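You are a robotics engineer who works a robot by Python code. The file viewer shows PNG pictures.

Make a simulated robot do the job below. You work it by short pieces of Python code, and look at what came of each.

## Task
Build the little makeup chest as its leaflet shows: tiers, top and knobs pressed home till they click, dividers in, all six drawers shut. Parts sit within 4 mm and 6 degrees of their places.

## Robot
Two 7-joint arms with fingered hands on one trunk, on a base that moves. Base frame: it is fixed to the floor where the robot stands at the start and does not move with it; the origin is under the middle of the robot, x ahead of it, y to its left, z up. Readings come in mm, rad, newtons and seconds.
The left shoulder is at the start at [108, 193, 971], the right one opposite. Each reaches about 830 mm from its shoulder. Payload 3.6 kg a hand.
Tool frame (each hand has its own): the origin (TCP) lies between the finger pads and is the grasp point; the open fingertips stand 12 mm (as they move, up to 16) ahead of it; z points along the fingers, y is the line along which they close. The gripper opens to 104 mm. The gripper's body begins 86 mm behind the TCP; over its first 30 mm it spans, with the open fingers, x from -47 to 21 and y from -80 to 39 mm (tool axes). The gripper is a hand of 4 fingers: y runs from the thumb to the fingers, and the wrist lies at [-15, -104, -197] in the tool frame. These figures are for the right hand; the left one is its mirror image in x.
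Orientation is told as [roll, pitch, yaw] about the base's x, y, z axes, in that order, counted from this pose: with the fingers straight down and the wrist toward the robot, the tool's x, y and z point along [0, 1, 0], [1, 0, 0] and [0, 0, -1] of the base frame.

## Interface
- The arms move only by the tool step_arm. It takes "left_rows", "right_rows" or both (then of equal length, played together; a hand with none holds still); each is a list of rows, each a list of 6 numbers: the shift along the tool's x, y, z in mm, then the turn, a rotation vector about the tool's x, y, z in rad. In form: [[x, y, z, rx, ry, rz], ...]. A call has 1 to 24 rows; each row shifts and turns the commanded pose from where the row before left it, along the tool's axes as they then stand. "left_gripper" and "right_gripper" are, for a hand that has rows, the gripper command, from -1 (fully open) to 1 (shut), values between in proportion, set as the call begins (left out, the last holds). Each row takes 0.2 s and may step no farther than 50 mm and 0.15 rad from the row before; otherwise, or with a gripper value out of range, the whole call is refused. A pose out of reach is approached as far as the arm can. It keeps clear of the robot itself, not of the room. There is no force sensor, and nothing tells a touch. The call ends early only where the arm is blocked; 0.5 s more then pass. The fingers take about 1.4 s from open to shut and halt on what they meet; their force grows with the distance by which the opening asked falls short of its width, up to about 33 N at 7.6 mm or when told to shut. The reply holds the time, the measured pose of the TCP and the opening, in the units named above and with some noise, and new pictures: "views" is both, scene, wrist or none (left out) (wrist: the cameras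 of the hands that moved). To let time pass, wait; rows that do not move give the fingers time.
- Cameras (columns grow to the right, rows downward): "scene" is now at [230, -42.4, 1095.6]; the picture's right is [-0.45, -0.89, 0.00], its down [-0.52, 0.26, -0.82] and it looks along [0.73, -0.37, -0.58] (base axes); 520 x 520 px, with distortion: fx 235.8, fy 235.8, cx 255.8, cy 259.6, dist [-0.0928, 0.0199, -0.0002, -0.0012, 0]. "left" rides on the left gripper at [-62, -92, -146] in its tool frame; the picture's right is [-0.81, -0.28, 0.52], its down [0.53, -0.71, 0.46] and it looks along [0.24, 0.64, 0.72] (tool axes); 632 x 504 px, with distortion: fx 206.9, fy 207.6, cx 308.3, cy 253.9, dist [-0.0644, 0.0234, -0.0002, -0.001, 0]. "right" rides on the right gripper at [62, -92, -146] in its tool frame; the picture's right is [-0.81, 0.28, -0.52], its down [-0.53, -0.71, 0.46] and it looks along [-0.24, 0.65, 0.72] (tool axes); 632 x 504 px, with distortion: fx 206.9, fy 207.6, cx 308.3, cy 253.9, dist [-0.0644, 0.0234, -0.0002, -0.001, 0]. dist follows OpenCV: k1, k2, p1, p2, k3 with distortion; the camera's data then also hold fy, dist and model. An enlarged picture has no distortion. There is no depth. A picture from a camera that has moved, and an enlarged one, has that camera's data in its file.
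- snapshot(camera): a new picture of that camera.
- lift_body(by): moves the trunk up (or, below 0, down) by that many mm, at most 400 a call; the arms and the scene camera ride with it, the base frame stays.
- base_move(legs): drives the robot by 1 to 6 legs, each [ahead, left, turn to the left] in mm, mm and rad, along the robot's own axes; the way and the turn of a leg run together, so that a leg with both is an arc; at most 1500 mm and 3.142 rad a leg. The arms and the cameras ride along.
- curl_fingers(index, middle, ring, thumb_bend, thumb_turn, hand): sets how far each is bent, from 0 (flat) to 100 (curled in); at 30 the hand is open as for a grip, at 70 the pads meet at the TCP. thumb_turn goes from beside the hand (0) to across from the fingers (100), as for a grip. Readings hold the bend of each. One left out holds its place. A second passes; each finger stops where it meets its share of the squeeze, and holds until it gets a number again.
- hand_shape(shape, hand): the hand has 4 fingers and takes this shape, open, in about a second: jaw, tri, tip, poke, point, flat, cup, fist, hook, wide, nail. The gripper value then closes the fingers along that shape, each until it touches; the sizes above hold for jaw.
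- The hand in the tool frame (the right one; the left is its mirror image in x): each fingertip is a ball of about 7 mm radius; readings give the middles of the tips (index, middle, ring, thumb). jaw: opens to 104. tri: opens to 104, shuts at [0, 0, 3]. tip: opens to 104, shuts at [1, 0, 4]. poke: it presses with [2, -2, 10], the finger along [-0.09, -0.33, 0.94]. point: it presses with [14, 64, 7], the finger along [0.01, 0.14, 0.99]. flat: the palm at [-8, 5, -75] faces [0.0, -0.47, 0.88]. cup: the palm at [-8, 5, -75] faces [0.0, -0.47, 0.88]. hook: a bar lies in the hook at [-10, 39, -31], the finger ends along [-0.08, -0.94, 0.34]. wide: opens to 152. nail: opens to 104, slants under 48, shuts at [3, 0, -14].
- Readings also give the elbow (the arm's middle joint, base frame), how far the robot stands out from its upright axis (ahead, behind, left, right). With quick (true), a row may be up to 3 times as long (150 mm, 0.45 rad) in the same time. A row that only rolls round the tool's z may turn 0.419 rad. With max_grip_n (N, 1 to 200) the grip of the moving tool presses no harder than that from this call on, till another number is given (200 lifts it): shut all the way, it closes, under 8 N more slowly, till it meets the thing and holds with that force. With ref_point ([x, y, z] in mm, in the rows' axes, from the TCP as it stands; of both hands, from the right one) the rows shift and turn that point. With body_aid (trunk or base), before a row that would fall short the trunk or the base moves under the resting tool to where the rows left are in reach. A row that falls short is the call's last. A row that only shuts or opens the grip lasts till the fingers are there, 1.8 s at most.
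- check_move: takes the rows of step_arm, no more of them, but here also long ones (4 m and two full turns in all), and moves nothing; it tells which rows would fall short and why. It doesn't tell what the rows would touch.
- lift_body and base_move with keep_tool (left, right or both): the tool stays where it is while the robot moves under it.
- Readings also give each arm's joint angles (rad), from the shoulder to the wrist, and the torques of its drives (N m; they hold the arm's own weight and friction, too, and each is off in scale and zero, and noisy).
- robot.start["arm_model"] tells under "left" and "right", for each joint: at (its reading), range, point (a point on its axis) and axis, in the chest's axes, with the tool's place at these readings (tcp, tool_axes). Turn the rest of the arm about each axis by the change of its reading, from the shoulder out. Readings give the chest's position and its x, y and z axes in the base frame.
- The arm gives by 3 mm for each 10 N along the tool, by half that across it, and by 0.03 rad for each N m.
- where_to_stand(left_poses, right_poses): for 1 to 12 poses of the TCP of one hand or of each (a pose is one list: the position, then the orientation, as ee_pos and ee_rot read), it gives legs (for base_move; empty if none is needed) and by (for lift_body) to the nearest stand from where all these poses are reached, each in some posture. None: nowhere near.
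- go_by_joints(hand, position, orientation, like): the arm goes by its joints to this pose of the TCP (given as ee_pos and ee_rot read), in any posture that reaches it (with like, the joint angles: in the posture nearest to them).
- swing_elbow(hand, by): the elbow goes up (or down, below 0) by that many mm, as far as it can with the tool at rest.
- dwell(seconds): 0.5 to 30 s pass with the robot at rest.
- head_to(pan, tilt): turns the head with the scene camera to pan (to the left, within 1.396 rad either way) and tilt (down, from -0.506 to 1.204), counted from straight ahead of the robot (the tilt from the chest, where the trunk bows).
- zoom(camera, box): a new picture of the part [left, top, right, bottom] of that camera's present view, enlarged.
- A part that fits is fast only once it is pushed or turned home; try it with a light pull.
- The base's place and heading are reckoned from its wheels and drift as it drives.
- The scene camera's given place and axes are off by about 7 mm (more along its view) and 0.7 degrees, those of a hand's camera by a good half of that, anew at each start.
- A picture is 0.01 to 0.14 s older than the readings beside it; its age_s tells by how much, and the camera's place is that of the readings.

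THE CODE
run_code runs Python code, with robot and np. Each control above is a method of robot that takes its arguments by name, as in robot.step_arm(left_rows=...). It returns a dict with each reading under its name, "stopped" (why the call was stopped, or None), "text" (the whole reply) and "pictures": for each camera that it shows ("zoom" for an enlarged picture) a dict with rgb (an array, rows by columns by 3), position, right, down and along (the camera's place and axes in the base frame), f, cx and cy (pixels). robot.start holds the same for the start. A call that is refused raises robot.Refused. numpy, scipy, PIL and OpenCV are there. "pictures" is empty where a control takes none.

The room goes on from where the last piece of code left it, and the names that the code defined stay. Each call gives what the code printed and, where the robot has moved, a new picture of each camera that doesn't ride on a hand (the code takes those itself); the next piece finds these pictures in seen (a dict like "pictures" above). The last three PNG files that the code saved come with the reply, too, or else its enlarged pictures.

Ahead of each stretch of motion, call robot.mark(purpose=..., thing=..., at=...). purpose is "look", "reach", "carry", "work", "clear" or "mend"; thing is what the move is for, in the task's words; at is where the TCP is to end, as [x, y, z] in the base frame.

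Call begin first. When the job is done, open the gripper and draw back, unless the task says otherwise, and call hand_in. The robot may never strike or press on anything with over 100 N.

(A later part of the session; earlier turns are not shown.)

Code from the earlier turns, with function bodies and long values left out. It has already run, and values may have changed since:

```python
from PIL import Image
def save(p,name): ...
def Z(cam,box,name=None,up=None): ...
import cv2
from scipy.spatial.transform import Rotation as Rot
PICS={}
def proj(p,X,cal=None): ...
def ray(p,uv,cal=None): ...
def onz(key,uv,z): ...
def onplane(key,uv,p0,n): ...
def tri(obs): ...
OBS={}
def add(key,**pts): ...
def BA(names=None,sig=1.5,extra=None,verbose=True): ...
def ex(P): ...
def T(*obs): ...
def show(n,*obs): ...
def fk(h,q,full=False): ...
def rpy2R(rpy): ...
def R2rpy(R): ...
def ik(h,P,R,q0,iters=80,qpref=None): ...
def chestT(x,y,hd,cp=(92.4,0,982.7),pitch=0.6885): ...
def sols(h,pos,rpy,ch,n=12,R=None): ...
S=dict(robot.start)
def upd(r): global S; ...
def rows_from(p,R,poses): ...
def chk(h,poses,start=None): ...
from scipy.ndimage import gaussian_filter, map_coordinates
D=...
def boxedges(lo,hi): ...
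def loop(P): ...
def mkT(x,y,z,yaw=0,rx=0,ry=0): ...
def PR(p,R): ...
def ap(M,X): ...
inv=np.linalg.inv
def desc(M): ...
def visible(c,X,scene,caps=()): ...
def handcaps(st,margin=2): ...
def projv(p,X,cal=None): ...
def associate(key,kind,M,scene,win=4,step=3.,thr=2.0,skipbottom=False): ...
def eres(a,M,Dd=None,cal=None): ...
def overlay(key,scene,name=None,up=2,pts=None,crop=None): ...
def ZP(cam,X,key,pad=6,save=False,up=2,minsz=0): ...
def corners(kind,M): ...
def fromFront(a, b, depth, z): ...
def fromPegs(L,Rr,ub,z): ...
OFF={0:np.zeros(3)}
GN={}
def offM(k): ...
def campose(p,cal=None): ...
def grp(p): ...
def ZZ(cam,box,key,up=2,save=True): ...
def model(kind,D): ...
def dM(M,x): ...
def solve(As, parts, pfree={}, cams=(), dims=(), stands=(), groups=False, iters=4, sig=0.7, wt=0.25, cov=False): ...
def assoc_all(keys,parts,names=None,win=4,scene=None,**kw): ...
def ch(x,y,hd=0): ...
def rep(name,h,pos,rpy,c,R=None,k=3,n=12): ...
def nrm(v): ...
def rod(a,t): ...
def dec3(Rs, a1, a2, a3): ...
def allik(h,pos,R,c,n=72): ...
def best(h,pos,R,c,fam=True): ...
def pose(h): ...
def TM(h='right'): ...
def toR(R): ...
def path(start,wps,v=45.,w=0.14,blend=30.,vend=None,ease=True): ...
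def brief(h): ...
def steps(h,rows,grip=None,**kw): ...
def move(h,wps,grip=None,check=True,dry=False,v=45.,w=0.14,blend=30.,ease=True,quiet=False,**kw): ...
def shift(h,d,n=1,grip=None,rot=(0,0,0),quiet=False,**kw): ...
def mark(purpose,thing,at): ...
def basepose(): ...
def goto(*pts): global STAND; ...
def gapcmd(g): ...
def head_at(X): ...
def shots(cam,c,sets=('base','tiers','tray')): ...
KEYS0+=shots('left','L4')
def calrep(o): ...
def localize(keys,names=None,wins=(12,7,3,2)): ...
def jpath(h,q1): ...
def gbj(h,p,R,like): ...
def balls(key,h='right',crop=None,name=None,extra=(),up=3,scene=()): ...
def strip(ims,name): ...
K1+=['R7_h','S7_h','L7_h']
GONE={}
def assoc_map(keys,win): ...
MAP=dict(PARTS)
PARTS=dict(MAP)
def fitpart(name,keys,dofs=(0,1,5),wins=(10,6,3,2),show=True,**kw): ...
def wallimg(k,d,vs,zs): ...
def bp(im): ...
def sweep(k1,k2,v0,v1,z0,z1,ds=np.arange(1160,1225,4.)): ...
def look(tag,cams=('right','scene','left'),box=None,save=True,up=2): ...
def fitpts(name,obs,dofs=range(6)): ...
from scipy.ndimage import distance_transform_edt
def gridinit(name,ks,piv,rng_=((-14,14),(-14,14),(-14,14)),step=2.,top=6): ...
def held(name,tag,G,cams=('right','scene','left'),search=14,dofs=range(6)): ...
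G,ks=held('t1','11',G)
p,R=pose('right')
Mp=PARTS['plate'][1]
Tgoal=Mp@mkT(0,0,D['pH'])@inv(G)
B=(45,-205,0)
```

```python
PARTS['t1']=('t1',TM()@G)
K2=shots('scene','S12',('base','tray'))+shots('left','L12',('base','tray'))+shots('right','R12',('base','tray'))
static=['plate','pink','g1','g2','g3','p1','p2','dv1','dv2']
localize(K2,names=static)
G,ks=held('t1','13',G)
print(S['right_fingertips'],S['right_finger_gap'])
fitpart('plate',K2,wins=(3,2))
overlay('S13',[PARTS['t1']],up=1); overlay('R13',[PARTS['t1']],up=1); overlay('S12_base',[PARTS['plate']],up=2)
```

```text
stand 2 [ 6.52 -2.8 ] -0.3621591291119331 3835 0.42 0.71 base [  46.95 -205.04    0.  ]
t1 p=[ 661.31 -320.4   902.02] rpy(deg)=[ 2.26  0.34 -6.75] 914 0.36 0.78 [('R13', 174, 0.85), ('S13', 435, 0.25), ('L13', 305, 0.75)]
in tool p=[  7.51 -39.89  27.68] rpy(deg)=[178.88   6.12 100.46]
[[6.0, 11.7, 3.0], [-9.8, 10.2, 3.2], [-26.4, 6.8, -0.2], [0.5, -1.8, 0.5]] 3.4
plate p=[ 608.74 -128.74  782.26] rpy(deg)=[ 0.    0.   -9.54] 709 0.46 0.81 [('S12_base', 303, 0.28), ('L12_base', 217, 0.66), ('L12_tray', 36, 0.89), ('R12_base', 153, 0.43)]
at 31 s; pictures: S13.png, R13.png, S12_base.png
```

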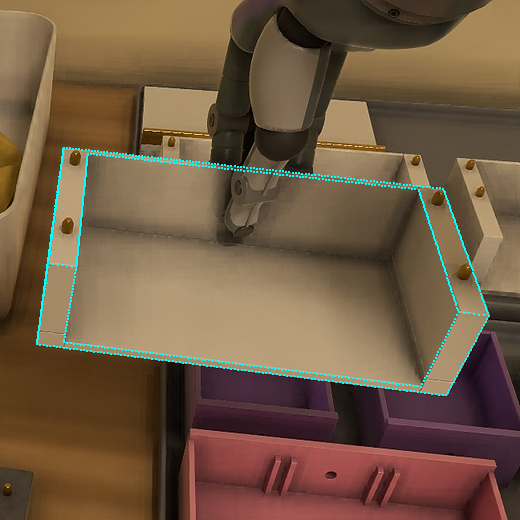

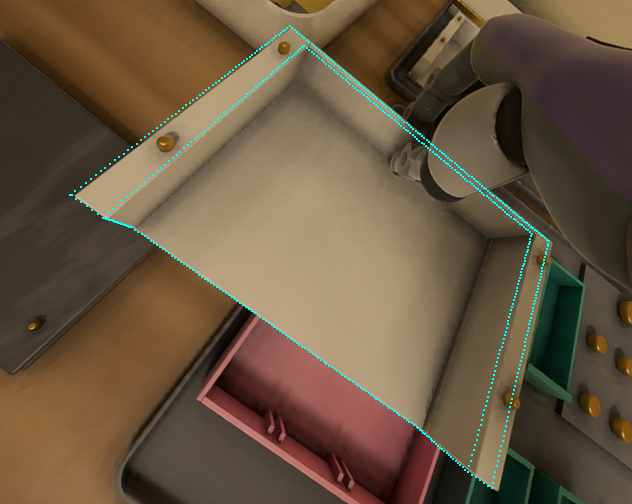

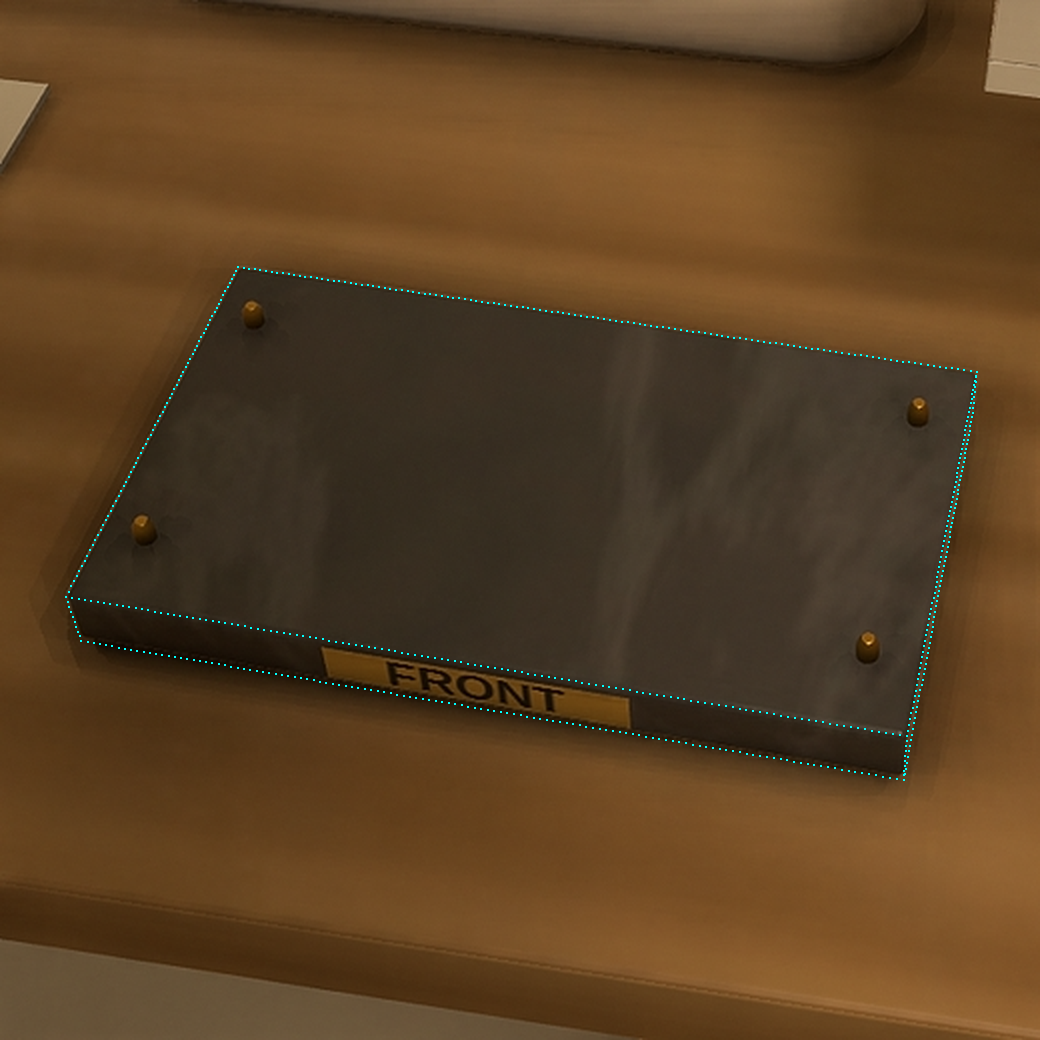

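```python
for k in K2: GONE[k]=['t1','t2','t3','top']
EXTRA=[]  # (key list, name, kind): held parts with their own pose
MAP['h1']=PARTS['t1']; HELD={'h1':['R13','S13','L13']}
def assoc_map(keys,win):
    As=[]
    for k in keys:
        nm=[n for n in MAP if n not in GONE.get(k,()) and n not in HELD]
        As+=assoc_all([k],{n:MAP[n] for n in nm},win=win,scene=[MAP[n] for n in nm]+[MAP[h] for h in HELD if grp(PICS[HELD[h][0]])[1]==grp(PICS[k])[1]])
    for h,kk in HELD.items(): As+=assoc_all(kk,{h:MAP[h]},win=win)
    return As
def globalBA(keys,wins=(3,2),dims_=()):
    pf={n:([0,1,2,5] if n not in HELD else list(range(6))) for n in MAP}
    for win in wins:
        As=assoc_map(keys,win); st=sorted({PICS[k]['stand'] for k in keys}-{0})
        o=solve(As,MAP,pf,cams=['scene','left','right'],dims=dims_,stands=st,groups=True,iters=2); print(o['n'],round(o['med'],3),round(o['inl'],3))
    calrep(o); return As
As=globalBA(KEYS0+K1+K2)
for g_ in GN: print(g_,GN[g_][:3],np.degrees(GN[g_][3:]))
for k in K2+HELD['h1']: print(k,np.median(np.abs(np.concatenate([eres(a,MAP[a['part']][1]) for a in As if a['key']==k]))).round(2),end='; ')
print(OFF, desc(MAP['plate'][1]))
```

```text
64041 0.165 0.9
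63361 0.158 0.933
scene [-7.61 -3.18  4.03] [-0.45 -0.45  0.18] [0.28 0.61 0.48 0.02 0.02 0.02]
left [ 6.55 -0.71  1.6 ] [-0.27 -0.1  -0.36] [0.47 0.41 0.54 0.02 0.02 0.02]
right [ 2.45 -1.79 -1.83] [-0.15 -0.27  0.29] [0.42 0.44 0.55 0.02 0.02 0.02]
('scene', 3) [ 0.   -0.14 -0.07] [-0.    0.02 -0.01]
('left', 0.0) [-0.4   0.14 -0.66] [0.01 0.02 0.01]
('scene', 1.6) [-0.01 -0.24  0.13] [ 0.02 -0.01 -0.01]
('right', 0.0) [-0.38  0.03  0.28] [-0.01 -0.09  0.04]
('scene', 5.3) [ 0.1  -0.12  0.1 ] [ 0.    0.01 -0.  ]
('left', 5.3) [ 0.22 -0.3   0.73] [-0.02 -0.   -0.02]
('right', 5.3) [ 0.18  0.18 -0.02] [-0.04  0.04 -0.03]
('scene', 7.8) [ 0.01  0.06 -0.08] [0.   0.01 0.  ]
('left', 7.8) [ 0.25  0.19 -0.24] [ 0.03  0.04 -0.  ]
('scene', 12.7) [-0.15  0.42  0.15] [-0.02 -0.    0.01]
('left', 12.7) [0.26 0.19 0.23] [-0.03 -0.04  0.02]
('right', 12.7) [-0.09  0.2  -0.02] [ 0.02 -0.   -0.02]
('right', 16.6) [ 0.49 -0.24 -0.01] [0.06 0.01 0.  ]
('scene', 18.3) [-0.07 -0.01 -0.01] [ 0.   -0.01  0.  ]
('left', 18.3) [-0.04  0.15  0.14] [-0.04 -0.02  0.01]
('right', 18.3) [ 0.03  0.04 -0.08] [-0.04  0.02  0.03]
('left', 30.9) [-0.27 -0.37 -0.2 ] [ 0.05 -0.   -0.03]
('scene', 30.9) [ 0.1   0.01 -0.21] [-0.02 -0.01  0.02]
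('right', 30.9) [-0.16 -0.1  -0.09] [ 0.    0.02 -0.01]
S12_base 0.46; S12_tray 0.11; L12_base 0.44; L12_tray 0.13; R12_base 0.43; R12_tray 0.54; R13 0.63; S13 0.27; L13 0.52; {0: array([0., 0., 0.]), 1: array([ 6.06, -4.05, -0.  ]), 2: array([ 6.5 , -2.24, -0.01])} p=[ 607.84 -129.3   781.19] rpy(deg)=[ 0.    0.   -9.51]
at 31 s; pictures: none, as the robot has not moved
```

```python
for n in MAP:
    if n not in HELD and n!='t1': PARTS[n]=MAP[n]
PARTS['t1']=MAP['h1']; G=inv(TM())@PARTS['t1'][1]; print(desc(G))
Mp=PARTS['plate'][1]; goal=Mp@mkT(0,0,D['pH'])
def toolfor(Mpart,G): M=Mpart@inv(G); return (M[:3,3],M[:3,:3])
up=lambda M,z: mkT(0,0,z)@M
mark('carry','bottom tier',toolfor(goal,G)[0])
move('right',[toolfor(up(goal,70),G),toolfor(up(goal,15),G)],v=35,w=0.08,blend=40)
def relfit(name,ref,tag,G,goalrel,search=6,cams=('right','scene','left'),refdofs=(0,1,5),extra=()):
    kind=PARTS[name][0]; M=TM()@G; PARTS[name]=(kind,M); C=np.vstack([corners(kind,M),corners(*PARTS[ref])])
    ks=look(tag,cams,box=np.vstack([C+[0,0,8],C-[0,0,4]]),save=False)
    if search: gridinit(name,ks,ap(TM(),[0,3,3]),((-search,search),)*3,step=max(1,search/4),top=3)
    for win in (4,2.5,2):
        As=assoc_all(ks,PARTS,names=[name,ref]+list(extra),win=win)
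        o=solve(As,PARTS,{name:list(range(6)),ref:list(refdofs)},groups=True,iters=2)
    print([(a['key'],a['part'],len(a['ids']),round(float(np.median(np.abs(eres(a,PARTS[a['part']][1])))),2)) for a in As])
    G=inv(TM())@PARTS[name][1]; print('in tool',desc(G)); print(ref,desc(PARTS[ref][1]))
    print('error to goal',desc(inv(PARTS[ref][1]@goalrel)@PARTS[name][1])); return G,ks
G,ks=relfit('t1','plate','14',G,mkT(0,0,D['pH']))
for k in ks: overlay(k,[PARTS['t1'],PARTS['plate']],up=2 if k[0]!='R' else 1)
```

```text
p=[  6.36 -40.68  28.59] rpy(deg)=[179.01   6.08 100.38]
right t 33.1 p [ 650.61 -135.79  834.7 ] rpy [1.95 5.73 0.99] gap 3.5 q [ 2.14  0.17 -1.7   1.4   1.05 -1.24  1.36] elb [441.6, -415.4, 1081.2] 
[('R14', 't1', 234, 0.21), ('R14', 'plate', 46, 0.77), ('S14', 't1', 386, 0.28), ('S14', 'plate', 168, 0.52), ('L14', 't1', 419, 0.28), ('L14', 'plate', 215, 0.35)]
in tool p=[  2.59 -41.61  27.86] rpy(deg)=[-179.38    6.85   95.06]
plate p=[ 607.82 -128.82  781.19] rpy(deg)=[ 0.    0.   -9.52]
error to goal p=[-0.72 -4.37 13.74] rpy(deg)=[ 2.05 -0.97  5.25]
at 33 s; pictures: scene, R14.png, S14.png, L14.png
```

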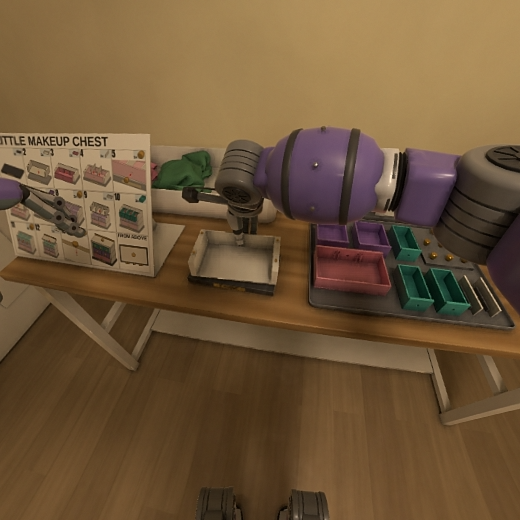

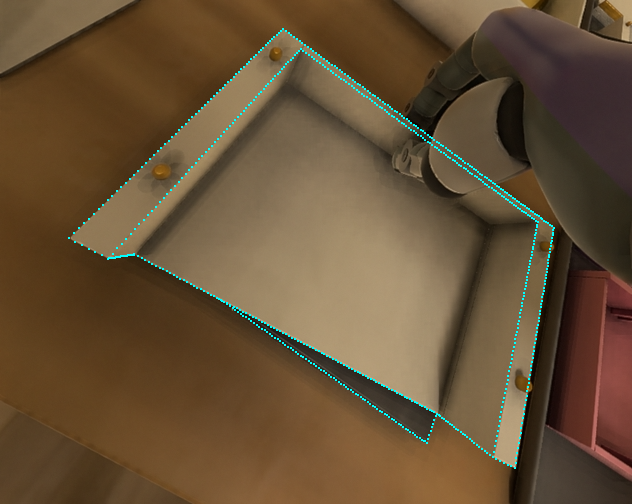

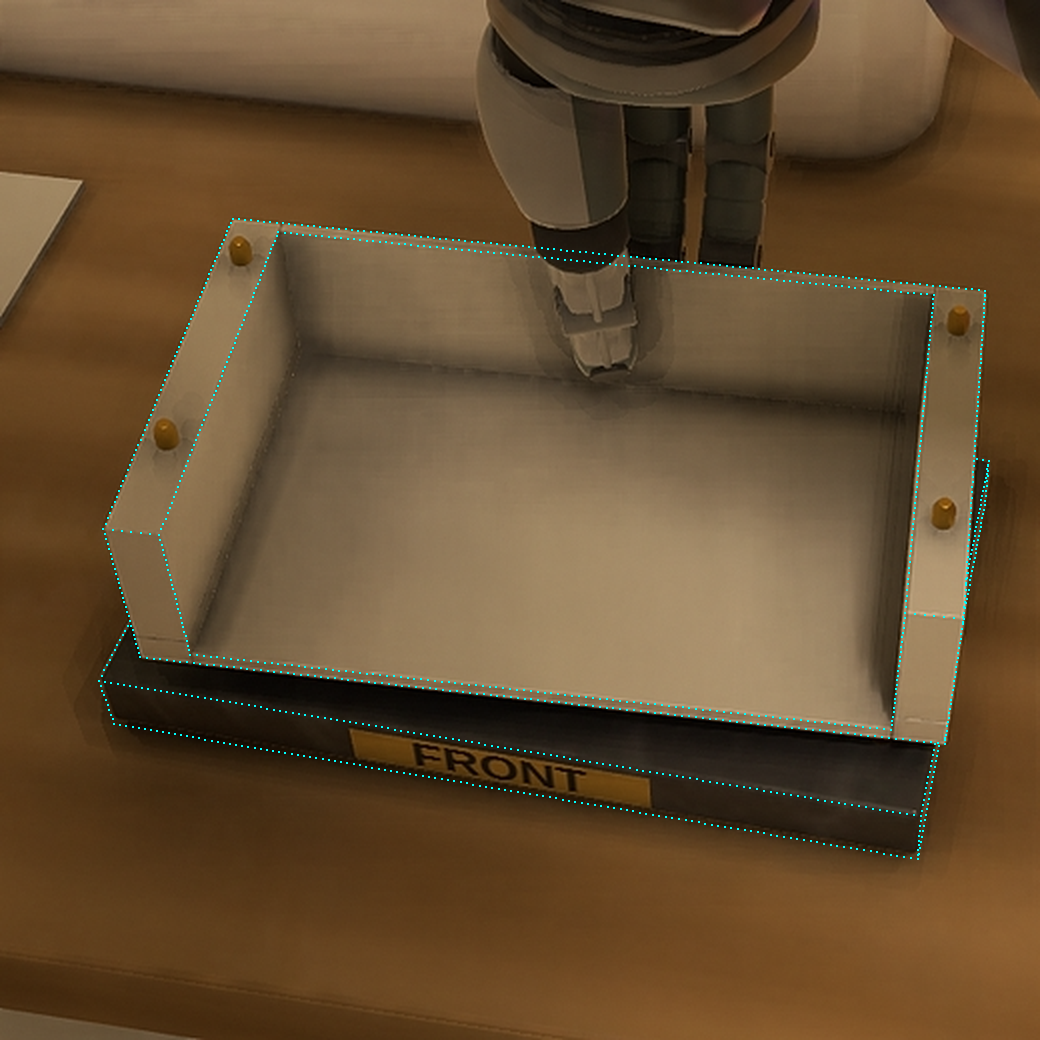

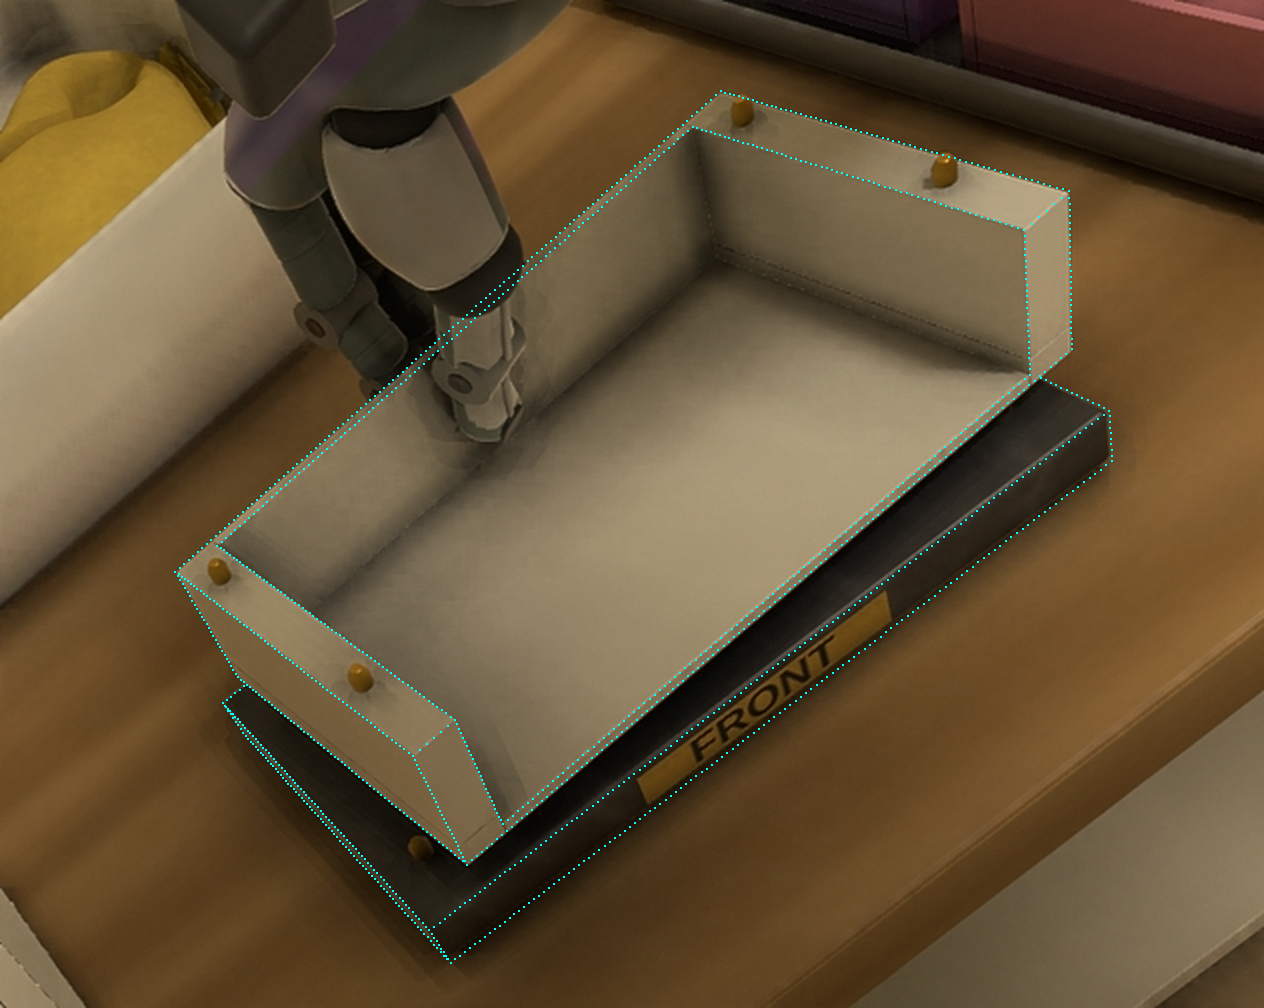

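```python
goal=PARTS['plate'][1]@mkT(0,0,D['pH'])
move('right',[toolfor(up(goal,11),G)],v=8,w=0.04)
print(S['right_fingertips'],S['right_bend'])
G,ks=relfit('t1','plate','15',G,mkT(0,0,D['pH']))
```

```text
right t 34.6 p [ 653.91 -135.41  831.6 ] rpy [-0.11  7.05 -4.68] gap 3.7 q [ 2.14  0.11 -1.7   1.32  1.07 -1.32  1.4 ] elb [444.2, -393.9, 1078.2] 
[[5.6, 11.4, 2.5], [-10.9, 10.3, 3.2], [-26.6, 8.9, -0.2], [0.5, -1.8, 1.8]] [69.0, 69.0, 70.0, 72.0, 100.0]
[('R15', 't1', 228, 0.35), ('R15', 'plate', 64, 0.48), ('S15', 't1', 424, 0.28), ('S15', 'plate', 213, 0.37), ('L15', 't1', 425, 0.25), ('L15', 'plate', 213, 0.34)]
in tool p=[  3.32 -41.02  28.4 ] rpy(deg)=[179.17   8.18  96.79]
plate p=[ 608.16 -129.28  781.19] rpy(deg)=[ 0.    0.   -9.53]
error to goal p=[ 1.83  1.05 10.94] rpy(deg)=[-1.78 -1.19 -1.86]
at 35 s; pictures: scene, 207_zoom.png, 209_zoom.png, 211_zoom.png
```

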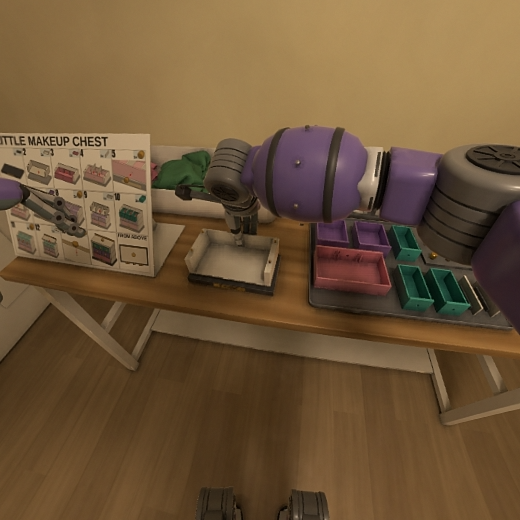

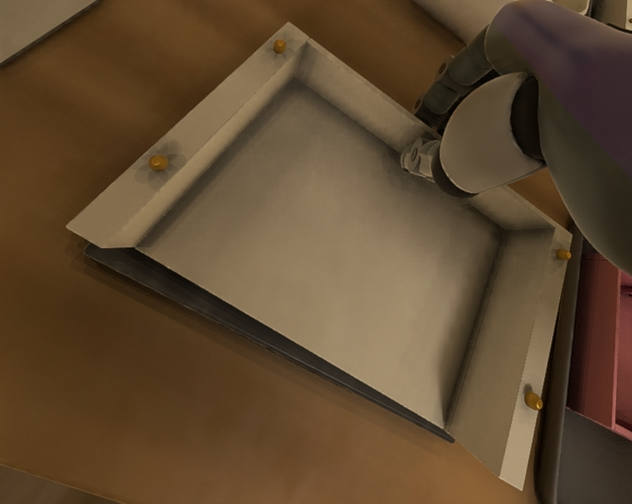

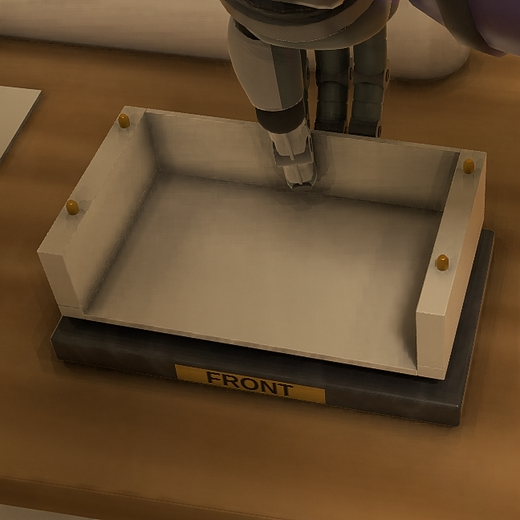

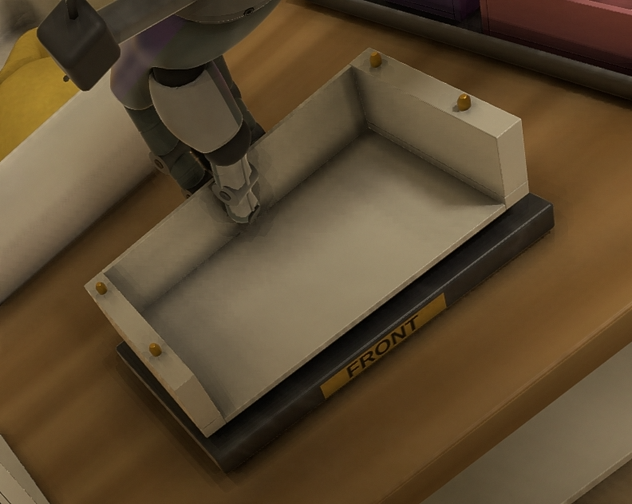

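```python
def tiny(ks,sz=420,name='a.png'):
    ims=[]
    for k in ks:
        im=Image.fromarray(PICS[k]['rgb']); ims.append(im.resize((int(im.width*sz/im.height),sz),Image.LANCZOS))
    strip(ims,name)
goal=PARTS['plate'][1]@mkT(0,0,D['pH'])
move('right',[toolfor(up(goal,9),G),toolfor(up(goal,3),G)],v=4,w=0.03,blend=1)
G,ks=relfit('t1','plate','16',G,mkT(0,0,D['pH']))
tiny(ks[1:])
```

```text
right t 35.8 p [ 651.63 -133.7   822.3 ] rpy [ 2.06  7.79 -2.33] gap 3.7 q [ 2.11  0.14 -1.7   1.34  1.06 -1.27  1.37] elb [444.4, -404.7, 1068.9] 
[('R16', 't1', 232, 0.25), ('R16', 'plate', 61, 0.24), ('S16', 't1', 424, 0.24), ('S16', 'plate', 213, 0.33), ('L16', 't1', 356, 0.48), ('L16', 'plate', 212, 0.16)]
in tool p=[  2.23 -39.91  27.56] rpy(deg)=[179.05   8.24  97.1 ]
plate p=[ 608.57 -128.98  781.19] rpy(deg)=[ 0.    0.   -9.56]
error to goal p=[-0.08  0.25  3.01] rpy(deg)=[ 0.12 -0.25 -0.1 ]
at 36 s; pictures: scene, a.png
```

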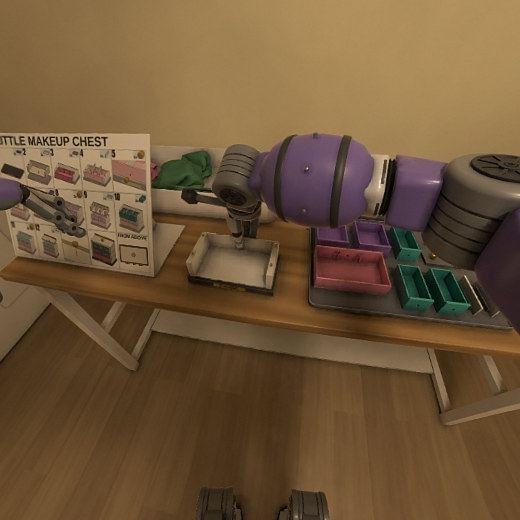

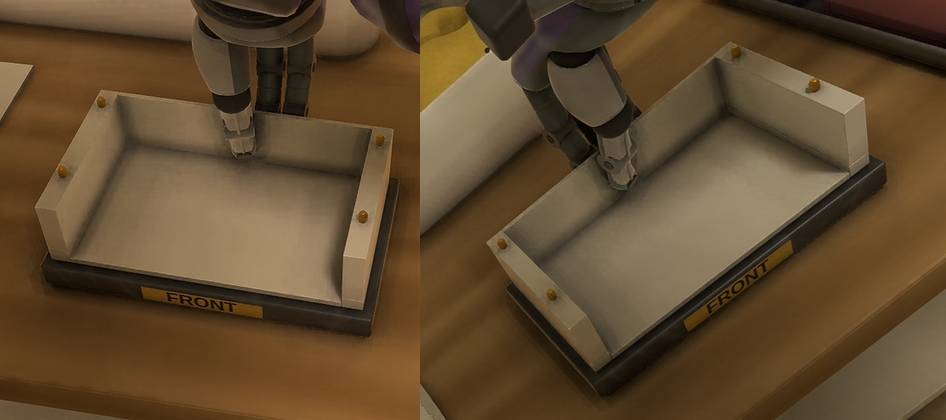

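```python
mark('work','bottom tier',pose('right')[0]+[0,0,-4])
shift('right',[0,0,-4],n=2)
G,ks=relfit('t1','plate','17',G,mkT(0,0,D['pH']),search=0)
print(S['right_fingertips'],S['right_joint torques'])
Mp=PARTS['plate'][1]
ZP('left',ap(Mp,[[-55,95,10],[55,95,30],[-55,40,10]]),'a',save=True,up=1)
```

```text
right t 36.7 p [ 652.32 -135.    821.3 ] rpy [ 2.23  7.62 -2.33] gap 3.7 q [ 2.11  0.14 -1.7   1.34  1.06 -1.26  1.37] elb [440.8, -402.2, 1070.7] 
[('R17', 't1', 214, 0.32), ('R17', 'plate', 63, 0.19), ('S17', 't1', 426, 0.22), ('S17', 'plate', 213, 0.35), ('L17', 't1', 340, 0.54), ('L17', 'plate', 211, 0.22)]
in tool p=[  2.99 -41.94  26.32] rpy(deg)=[178.75   6.77  97.07]
plate p=[ 608.41 -129.24  781.19] rpy(deg)=[ 0.    0.   -9.52]
error to goal p=[-0.93 -0.07  3.42] rpy(deg)=[ 0.01  1.07 -0.09]
[[5.0, 11.0, 2.7], [-11.4, 10.6, 3.0], [-28.2, 7.6, -0.7], [0.2, -1.2, 1.5]] [14.38, -1.2, 5.42, 0.23, 0.1, -0.29, -0.05]
at 37 s; pictures: scene, a.png
```

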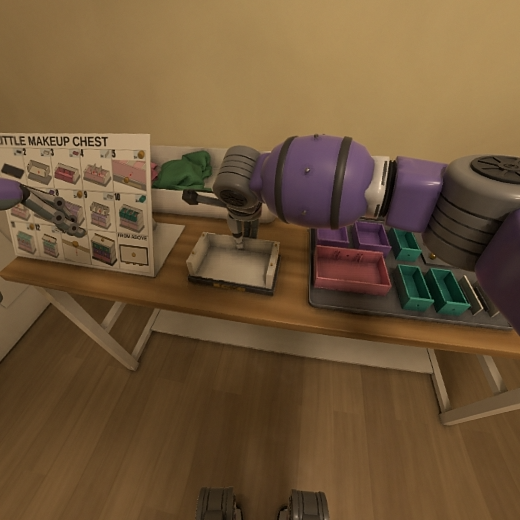

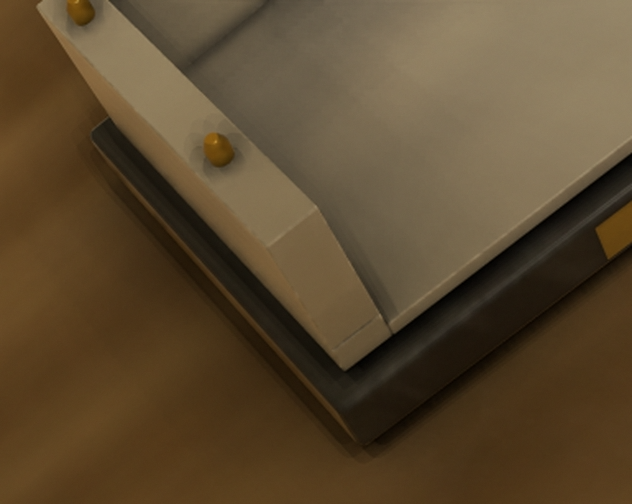

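```python
shift('right',[0,0,2.5],n=1,grip=gapcmd(24),quiet=True)
Mp=PARTS['plate'][1]; yawC=np.arctan2(Mp[1,0],Mp[0,0]); RC=rpy2R([0,0,yawC]); zP=Mp[2,3]+D['pH']
C=lambda u,v,z: ap(PARTS['plate'][1],[u,v,z+D['pH']])
p,R=pose('right')
mark('work','bottom tier',C(-2,2,14))
move('right',[(p+[0,0,42],R),(C(15,2,66),RC)],v=30,blend=12)
move('right',[(C(-2,2,45),RC),(C(-2,2,20),RC)],grip=1,v=15,blend=12)
print(S['right_fingertips'],S['right_joint torques'])
def static_fit(name,ref,tag,goalrel,cams=('right','scene','left'),show=True,extra=()):
    Cn=np.vstack([corners(*PARTS[name]),corners(*PARTS[ref])]); ks=look(tag,cams,box=np.vstack([Cn+[0,0,8],Cn-[0,0,4]]),save=False)
    for win in (8,5,3,2):
        As=assoc_all(ks,PARTS,names=[name,ref]+list(extra),win=win)
        o=solve(As,PARTS,{name:list(range(6)),ref:[0,1,5]},groups=True,iters=2,sig=max(.7,win/3))
    print(name,'rel',desc(inv(PARTS[ref][1]@goalrel)@PARTS[name][1]),'med %.2f inl %.2f n %d'%(o['med'],o['inl'],o['n']),'|',ref,desc(PARTS[ref][1])); return ks
ks=static_fit('t1','plate','18',mkT(0,0,D['pH'])); tiny(ks[1:])
```

```text
right t 39.5 p [ 624.05 -130.31  864.  ] rpy [-0.23 -0.11 -9.55] gap 24.7 q [ 2.19  0.12 -1.71  1.54  0.96 -1.47  1.66] elb [441.3, -397.4, 1096.3] 
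right t 41.2 p [ 606.29 -124.49  816.1 ] rpy [ 0.34  0.06 -9.38] gap 0.0 q [ 2.12  0.11 -1.77  1.58  0.89 -1.44  1.75] elb [440.5, -394.5, 1076.2] 
[[8.5, 2.7, 3.7], [-11.0, 1.1, 2.2], [-26.9, 4.1, 0.0], [0.5, -3.5, 1.2]] [15.59, 0.13, 6.74, 0.05, -0.75, -0.08, 0.05]
t1 rel p=[-0.62  0.06  2.66] rpy(deg)=[ 0.06  0.14 -0.07] med 0.23 inl 0.89 n 1435 | plate p=[ 607.98 -128.77  781.19] rpy(deg)=[ 0.    0.   -9.59]
at 41 s; pictures: scene, a.png
```

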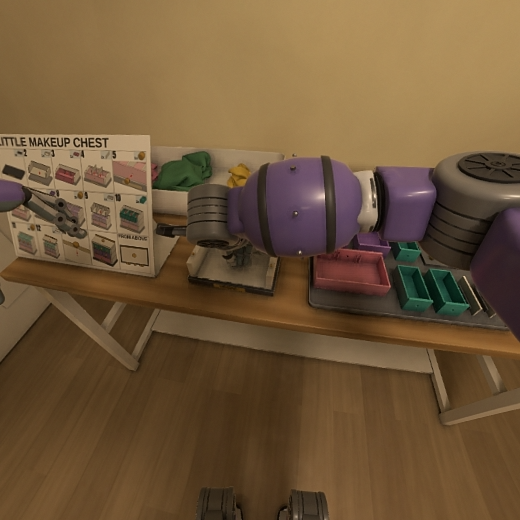

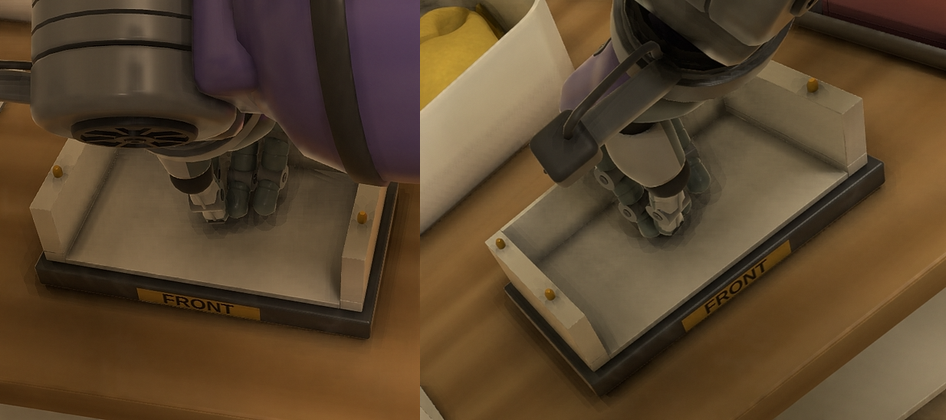

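```python
def force(tau0,h='right'):
    q=np.array(S[h+'_joint angles']); P,R,pts,axs=fk(h,q,True); Rc=np.array(S['chest axes']).T
    J=np.cross(axs,P-pts)/1000; dt=np.array(S[h+'_joint torques'])-tau0; w=np.array([1,1,1,1,2,2,2.])
    return Rc@np.linalg.lstsq(J*w[:,None],dt*w,rcond=None)[0]
tau0=np.array(S['right_joint torques']); z0=pose('right')[0][2]
shift('right',[0,0,-13],n=4)
print('moved',z0-pose('right')[0][2],'F',force(tau0),S['right_fingertips'])
ks=static_fit('t1','plate','19',mkT(0,0,D['pH'])); tiny(ks[1:],300)
```

```text
right t 42.3 p [ 608.78 -126.01  811.7 ] rpy [ 0.46 -0.4  -9.44] gap 0.0 q [ 2.12  0.11 -1.79  1.57  0.88 -1.42  1.77] elb [443.9, -394.0, 1073.3] 
moved 4.399999999999977 F [ -0.9    1.59 -12.78] [[6.5, -1.5, 1.7], [-11.7, 0.3, 2.8], [-26.9, 4.1, 0.0], [-1.9, 4.0, -2.2]]
t1 rel p=[0.36 0.06 1.65] rpy(deg)=[ 0.05 -0.14 -0.19] med 0.25 inl 0.88 n 1403 | plate p=[ 608.04 -128.31  781.19] rpy(deg)=[ 0.    0.   -9.51]
at 42 s; pictures: scene, a.png
```

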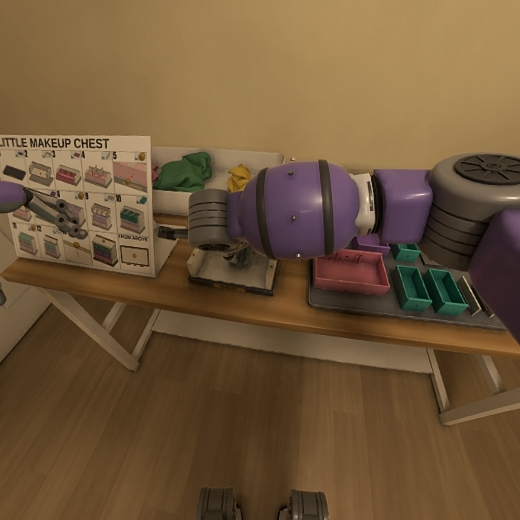

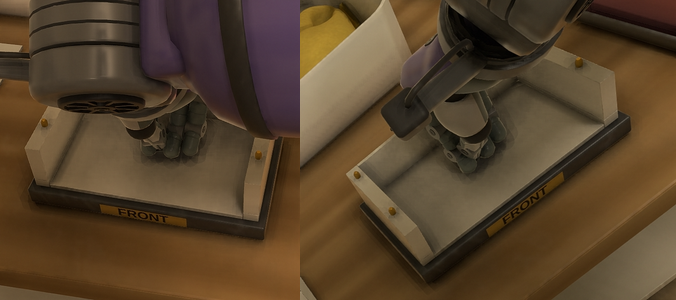

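```python
shift('right',[0,0,-7],n=3)
print('moved',z0-pose('right')[0][2],'F',force(tau0),S['right_fingertips'],S['right_joint torques'],tau0)
ks=static_fit('t1','plate','20',mkT(0,0,D['pH'])); tiny(ks[1:],300)
```

```text
right t 43.1 p [ 609.08 -125.61  812.7 ] rpy [ 0.74 -0.69 -9.61] gap 0.0 q [ 2.11  0.11 -1.79  1.57  0.87 -1.42  1.77] elb [442.0, -392.5, 1072.5] 
moved 3.3999999999999773 F [  0.03   3.6  -27.28] [[6.5, -1.5, 1.7], [-11.7, 0.3, 2.8], [-26.9, 4.1, 0.0], [-1.9, 4.0, -2.2]] [2.43, -1.69, -0.91, 0.83, 2.12, 0.75, -0.15] [15.59  0.13  6.74  0.05 -0.75 -0.08  0.05]
t1 rel p=[-0.22  0.12  1.76] rpy(deg)=[ 0.1   0.23 -0.1 ] med 0.22 inl 0.90 n 1396 | plate p=[ 608.01 -128.6   781.19] rpy(deg)=[ 0.    0.   -9.58]
at 43 s; pictures: scene, a.png
```

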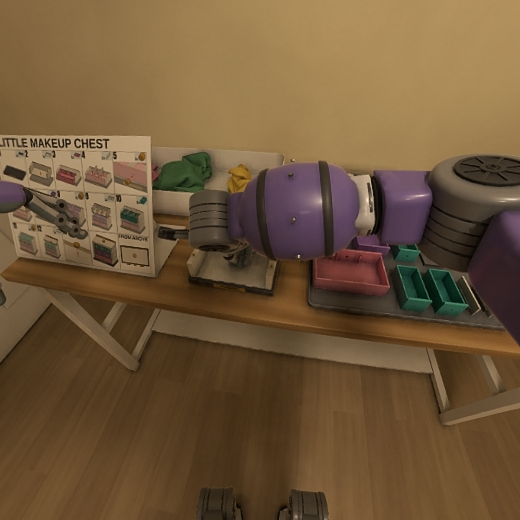

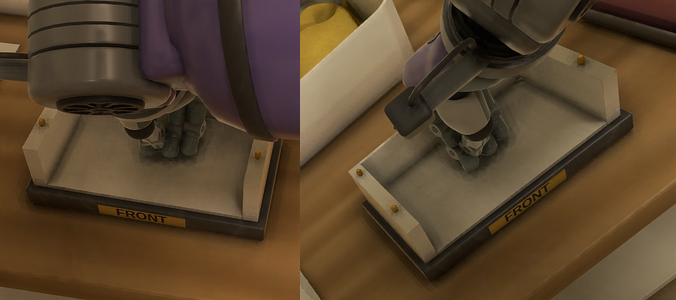

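```python
Mp0=MAP['plate'][1]
def topimg(k,z):
    U,V=np.meshgrid(np.arange(-45,45,.5),np.arange(-74,74,.5)); X=ap(Mp0,np.stack([U.ravel(),V.ravel(),np.full(U.size,z)],1)); uv=projv(PICS[k],X)
    g=PICS[k]['rgb'].astype(np.float32).mean(2); im=np.log(map_coordinates(g,[uv[:,1],uv[:,0]],order=1).reshape(U.shape)+1); return (gaussian_filter(im,1.5)-gaussian_filter(im,8))[10:-10,10:-10]
zs=np.arange(14,20.1,.5)
for k1,k2 in (('L_base','R_base'),('L_base','S1_base'),('R_base','S1_base'),('L3_base','R3_base'),('S12_base','L12_base'),('S12_base','R_base'),('L4_base','R3_base')):
    c=np.array([np.corrcoef(topimg(k1,z).ravel(),topimg(k2,z).ravel())[0,1] for z in zs]); i=np.clip(c.argmax(),2,len(c)-3); pp=np.polyfit(zs[i-2:i+3],c[i-2:i+3],2); print(k1,k2,round(-pp[1]/2/pp[0],2),c.max().round(2))
print(desc(PARTS['t1'][1]),MAP['t2'][1][2,3],D['H'],D['pH'])
print('plate pegs',ap(inv(MAP['plate'][1]),[tri(OBS['b'+c].items())[0] for c in ('BL','FL','BR','FR')]).round(1).tolist())
Mp=PARTS['plate'][1]
ZP('left',ap(Mp,[[-55,95,10],[-20,95,30],[-55,60,10]]),'a',save=False,up=1); ZP('scene',ap(Mp,[[-55,-95,10],[-20,-95,30],[-55,-60,10]]),'b',save=False,up=1); ZP('right',ap(Mp,[[-55,95,10],[-40,95,30],[-55,30,10]]),'c',save=False,up=1)
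tiny(['a','b','c'],480)
```

```text
L_base R_base 17.77 0.97
L_base S1_base 17.34 0.98
R_base S1_base 17.62 0.97
L3_base R3_base 17.32 0.98
S12_base L12_base 17.22 0.96
S12_base R_base 17.62 0.97
L4_base R3_base 17.38 0.97
p=[ 607.82 -128.44  799.26] rpy(deg)=[ 0.1   0.23 -9.68] 785.2355261710136 43.09211590712003 16.299822759686265
plate pegs [[35.6, 83.5, 23.4], [-36.2, 83.6, 23.4], [35.2, -84.1, 23.5], [-36.5, -83.9, 23.7]]
at 43 s; pictures: a.png
```

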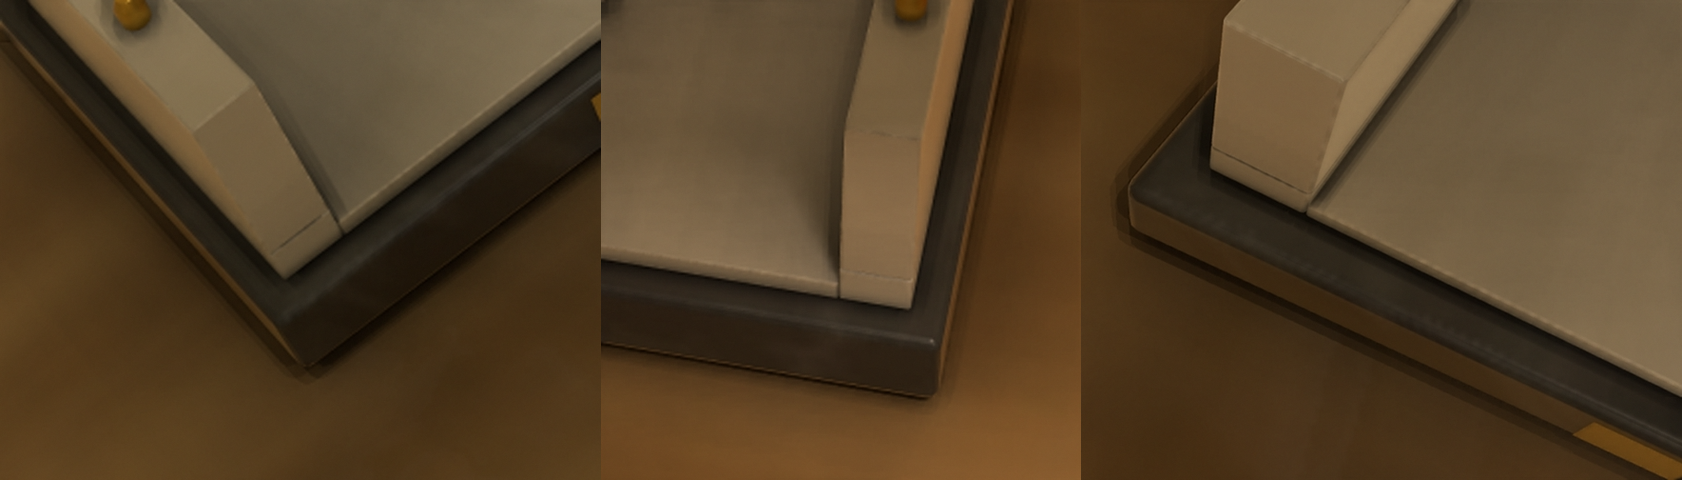

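```python
shift('right',[0,0,-5],n=2)
print('moved',z0-pose('right')[0][2],'F',force(tau0))
ks=static_fit('t1','plate','21',mkT(0,0,17.45))
ZC=17.45
C=lambda u,v,z: ap(PARTS['plate'][1],[u,v,z+ZC])
shift('right',[0,0,26],n=2,quiet=True)
move('right',[(C(0,0,62),RC),(C(47,0,64),RC),(C(47,0,30),RC)],grip=gapcmd(26),v=30,blend=18)
tiny(ks[1:],300)
```

```text
right t 43.7 p [ 609.58 -125.61  812.5 ] rpy [ 0.92 -0.92 -9.61] gap 0.0 q [ 2.11  0.11 -1.79  1.57  0.86 -1.42  1.77] elb [442.0, -392.5, 1072.5] 
moved 3.6000000000000227 F [ -0.47   4.07 -34.85]
t1 rel p=[ 0.48  0.07 -0.01] rpy(deg)=[ 0.02  0.13 -0.22] med 0.25 inl 0.90 n 1385 | plate p=[ 607.73 -129.28  781.19] rpy(deg)=[ 0.    0.   -9.51]
right t 46.1 p [ 656.8  -137.63  829.6 ] rpy [-0.11 -0.06 -9.44] gap 25.9 q [ 2.14  0.1  -1.77  1.4   0.93 -1.35  1.6 ] elb [440.0, -394.8, 1083.1]
at 46 s; pictures: scene, a.png
```

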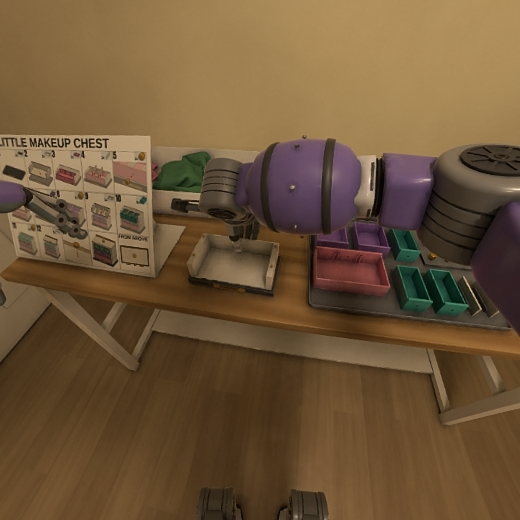

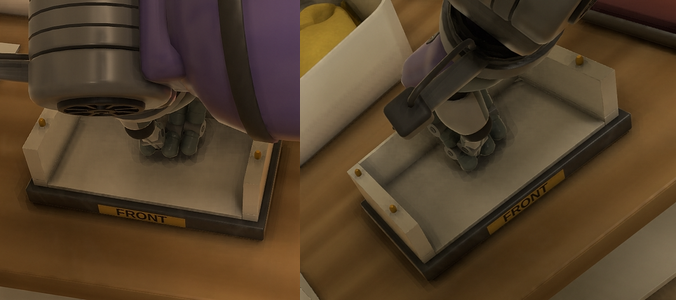

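```python
mark('work','bottom tier',pose('right')[0]+[0,0,4])
shift('right',[0,0,0],n=1,grip=1,max_grip_n=10)
tau0=np.array(S['right_joint torques']); z0=pose('right')[0][2]
shift('right',[0,0,5],n=2)
print('moved',pose('right')[0][2]-z0,'F',force(tau0),S['right_fingertips'])
ks=static_fit('t1','plate','22',mkT(0,0,ZC)); print(desc(PARTS['t1'][1])); tiny(ks[1:],400)
```

```text
right t 48.0 p [ 656.4  -137.43  828.6 ] rpy [-0.23 -0.06 -9.27] gap 0.0 q [ 2.14  0.1  -1.77  1.4   0.93 -1.35  1.6 ] elb [440.0, -394.8, 1083.1] 
right t 48.9 p [ 655.9  -136.92  830.5 ] rpy [-0.23  0.06 -9.27] gap 0.0 q [ 2.14  0.1  -1.76  1.4   0.94 -1.36  1.6 ] elb [440.9, -391.6, 1082.0] 
moved 1.8999999999999773 F [3.55 0.18 6.72] [[5.1, 7.0, 4.6], [-10.9, 7.1, 4.4], [-27.3, 8.0, -0.3], [0.0, -5.8, 2.8]]
t1 rel p=[0.29 0.06 1.35] rpy(deg)=[ 0.07 -1.11 -0.2 ] med 0.24 inl 0.93 n 1558 | plate p=[ 607.56 -128.71  781.19] rpy(deg)=[ 0.    0.   -9.55]
p=[ 607.85 -128.7   799.99] rpy(deg)=[ 0.07 -1.11 -9.75]
at 49 s; pictures: scene, a.png
```

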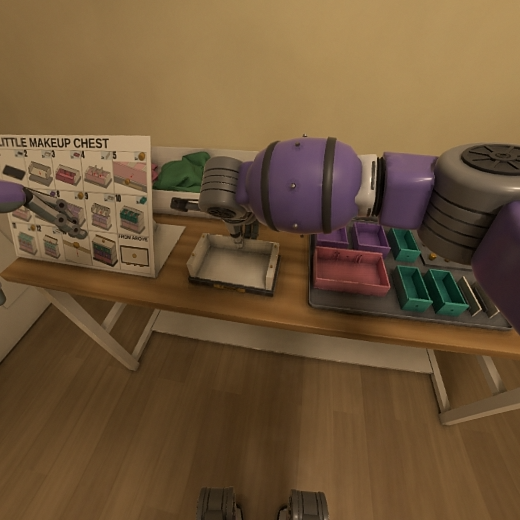

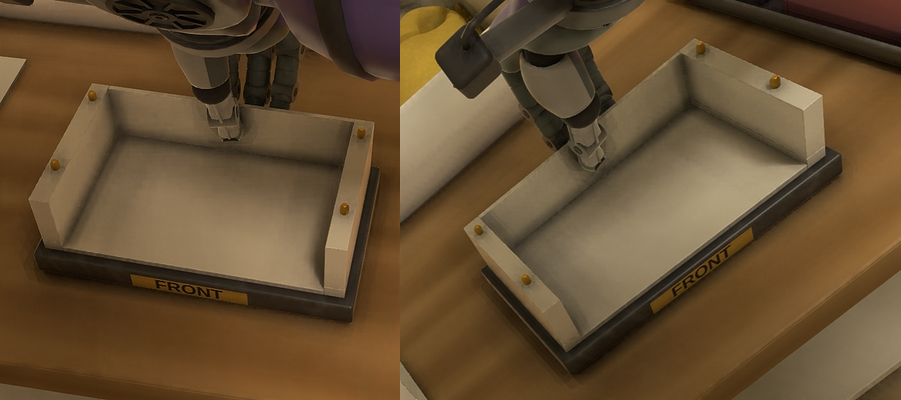

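```python
keep=dict(PARTS)
for tag in ('21','22'):
    PARTS=dict(keep); kk=['R'+tag,'S'+tag,'L'+tag]
    for win in (5,3,2):
        As=assoc_all(kk,PARTS,names=['t1','plate'],win=win); o=solve(As,PARTS,{'t1':range(6),'plate':range(6)},iters=2)
    print(tag,desc(PARTS['plate'][1]),'|',desc(inv(PARTS['plate'][1])@PARTS['t1'][1]))
PARTS=dict(keep)
def cropat(k,X,r=45,up=5):
    u,v=projv(PICS[k],X)[0]; return Image.fromarray(PICS[k]['rgb']).transform((2*r*up,2*r*up),Image.EXTENT,(u-r,v-r,u+r,v+r),Image.BICUBIC)
strip([cropat('L21',C(50,95,-5),up=4),cropat('L22',C(50,95,-5),up=4),cropat('S20',C(-30,-95,-5),up=4),cropat('S22',C(-30,-95,-5),up=4)],'a.png')
```

```text
21 p=[ 607.78 -129.37  780.88] rpy(deg)=[-0.26  0.18 -9.61] | p=[ 0.35  0.07 17.74] rpy(deg)=[ 0.29 -0.05 -0.11]
22 p=[ 607.35 -128.72  781.06] rpy(deg)=[-0.13  0.45 -9.59] | p=[ 0.35  0.06 18.93] rpy(deg)=[ 0.19 -1.56 -0.16]
at 49 s; pictures: a.png
```

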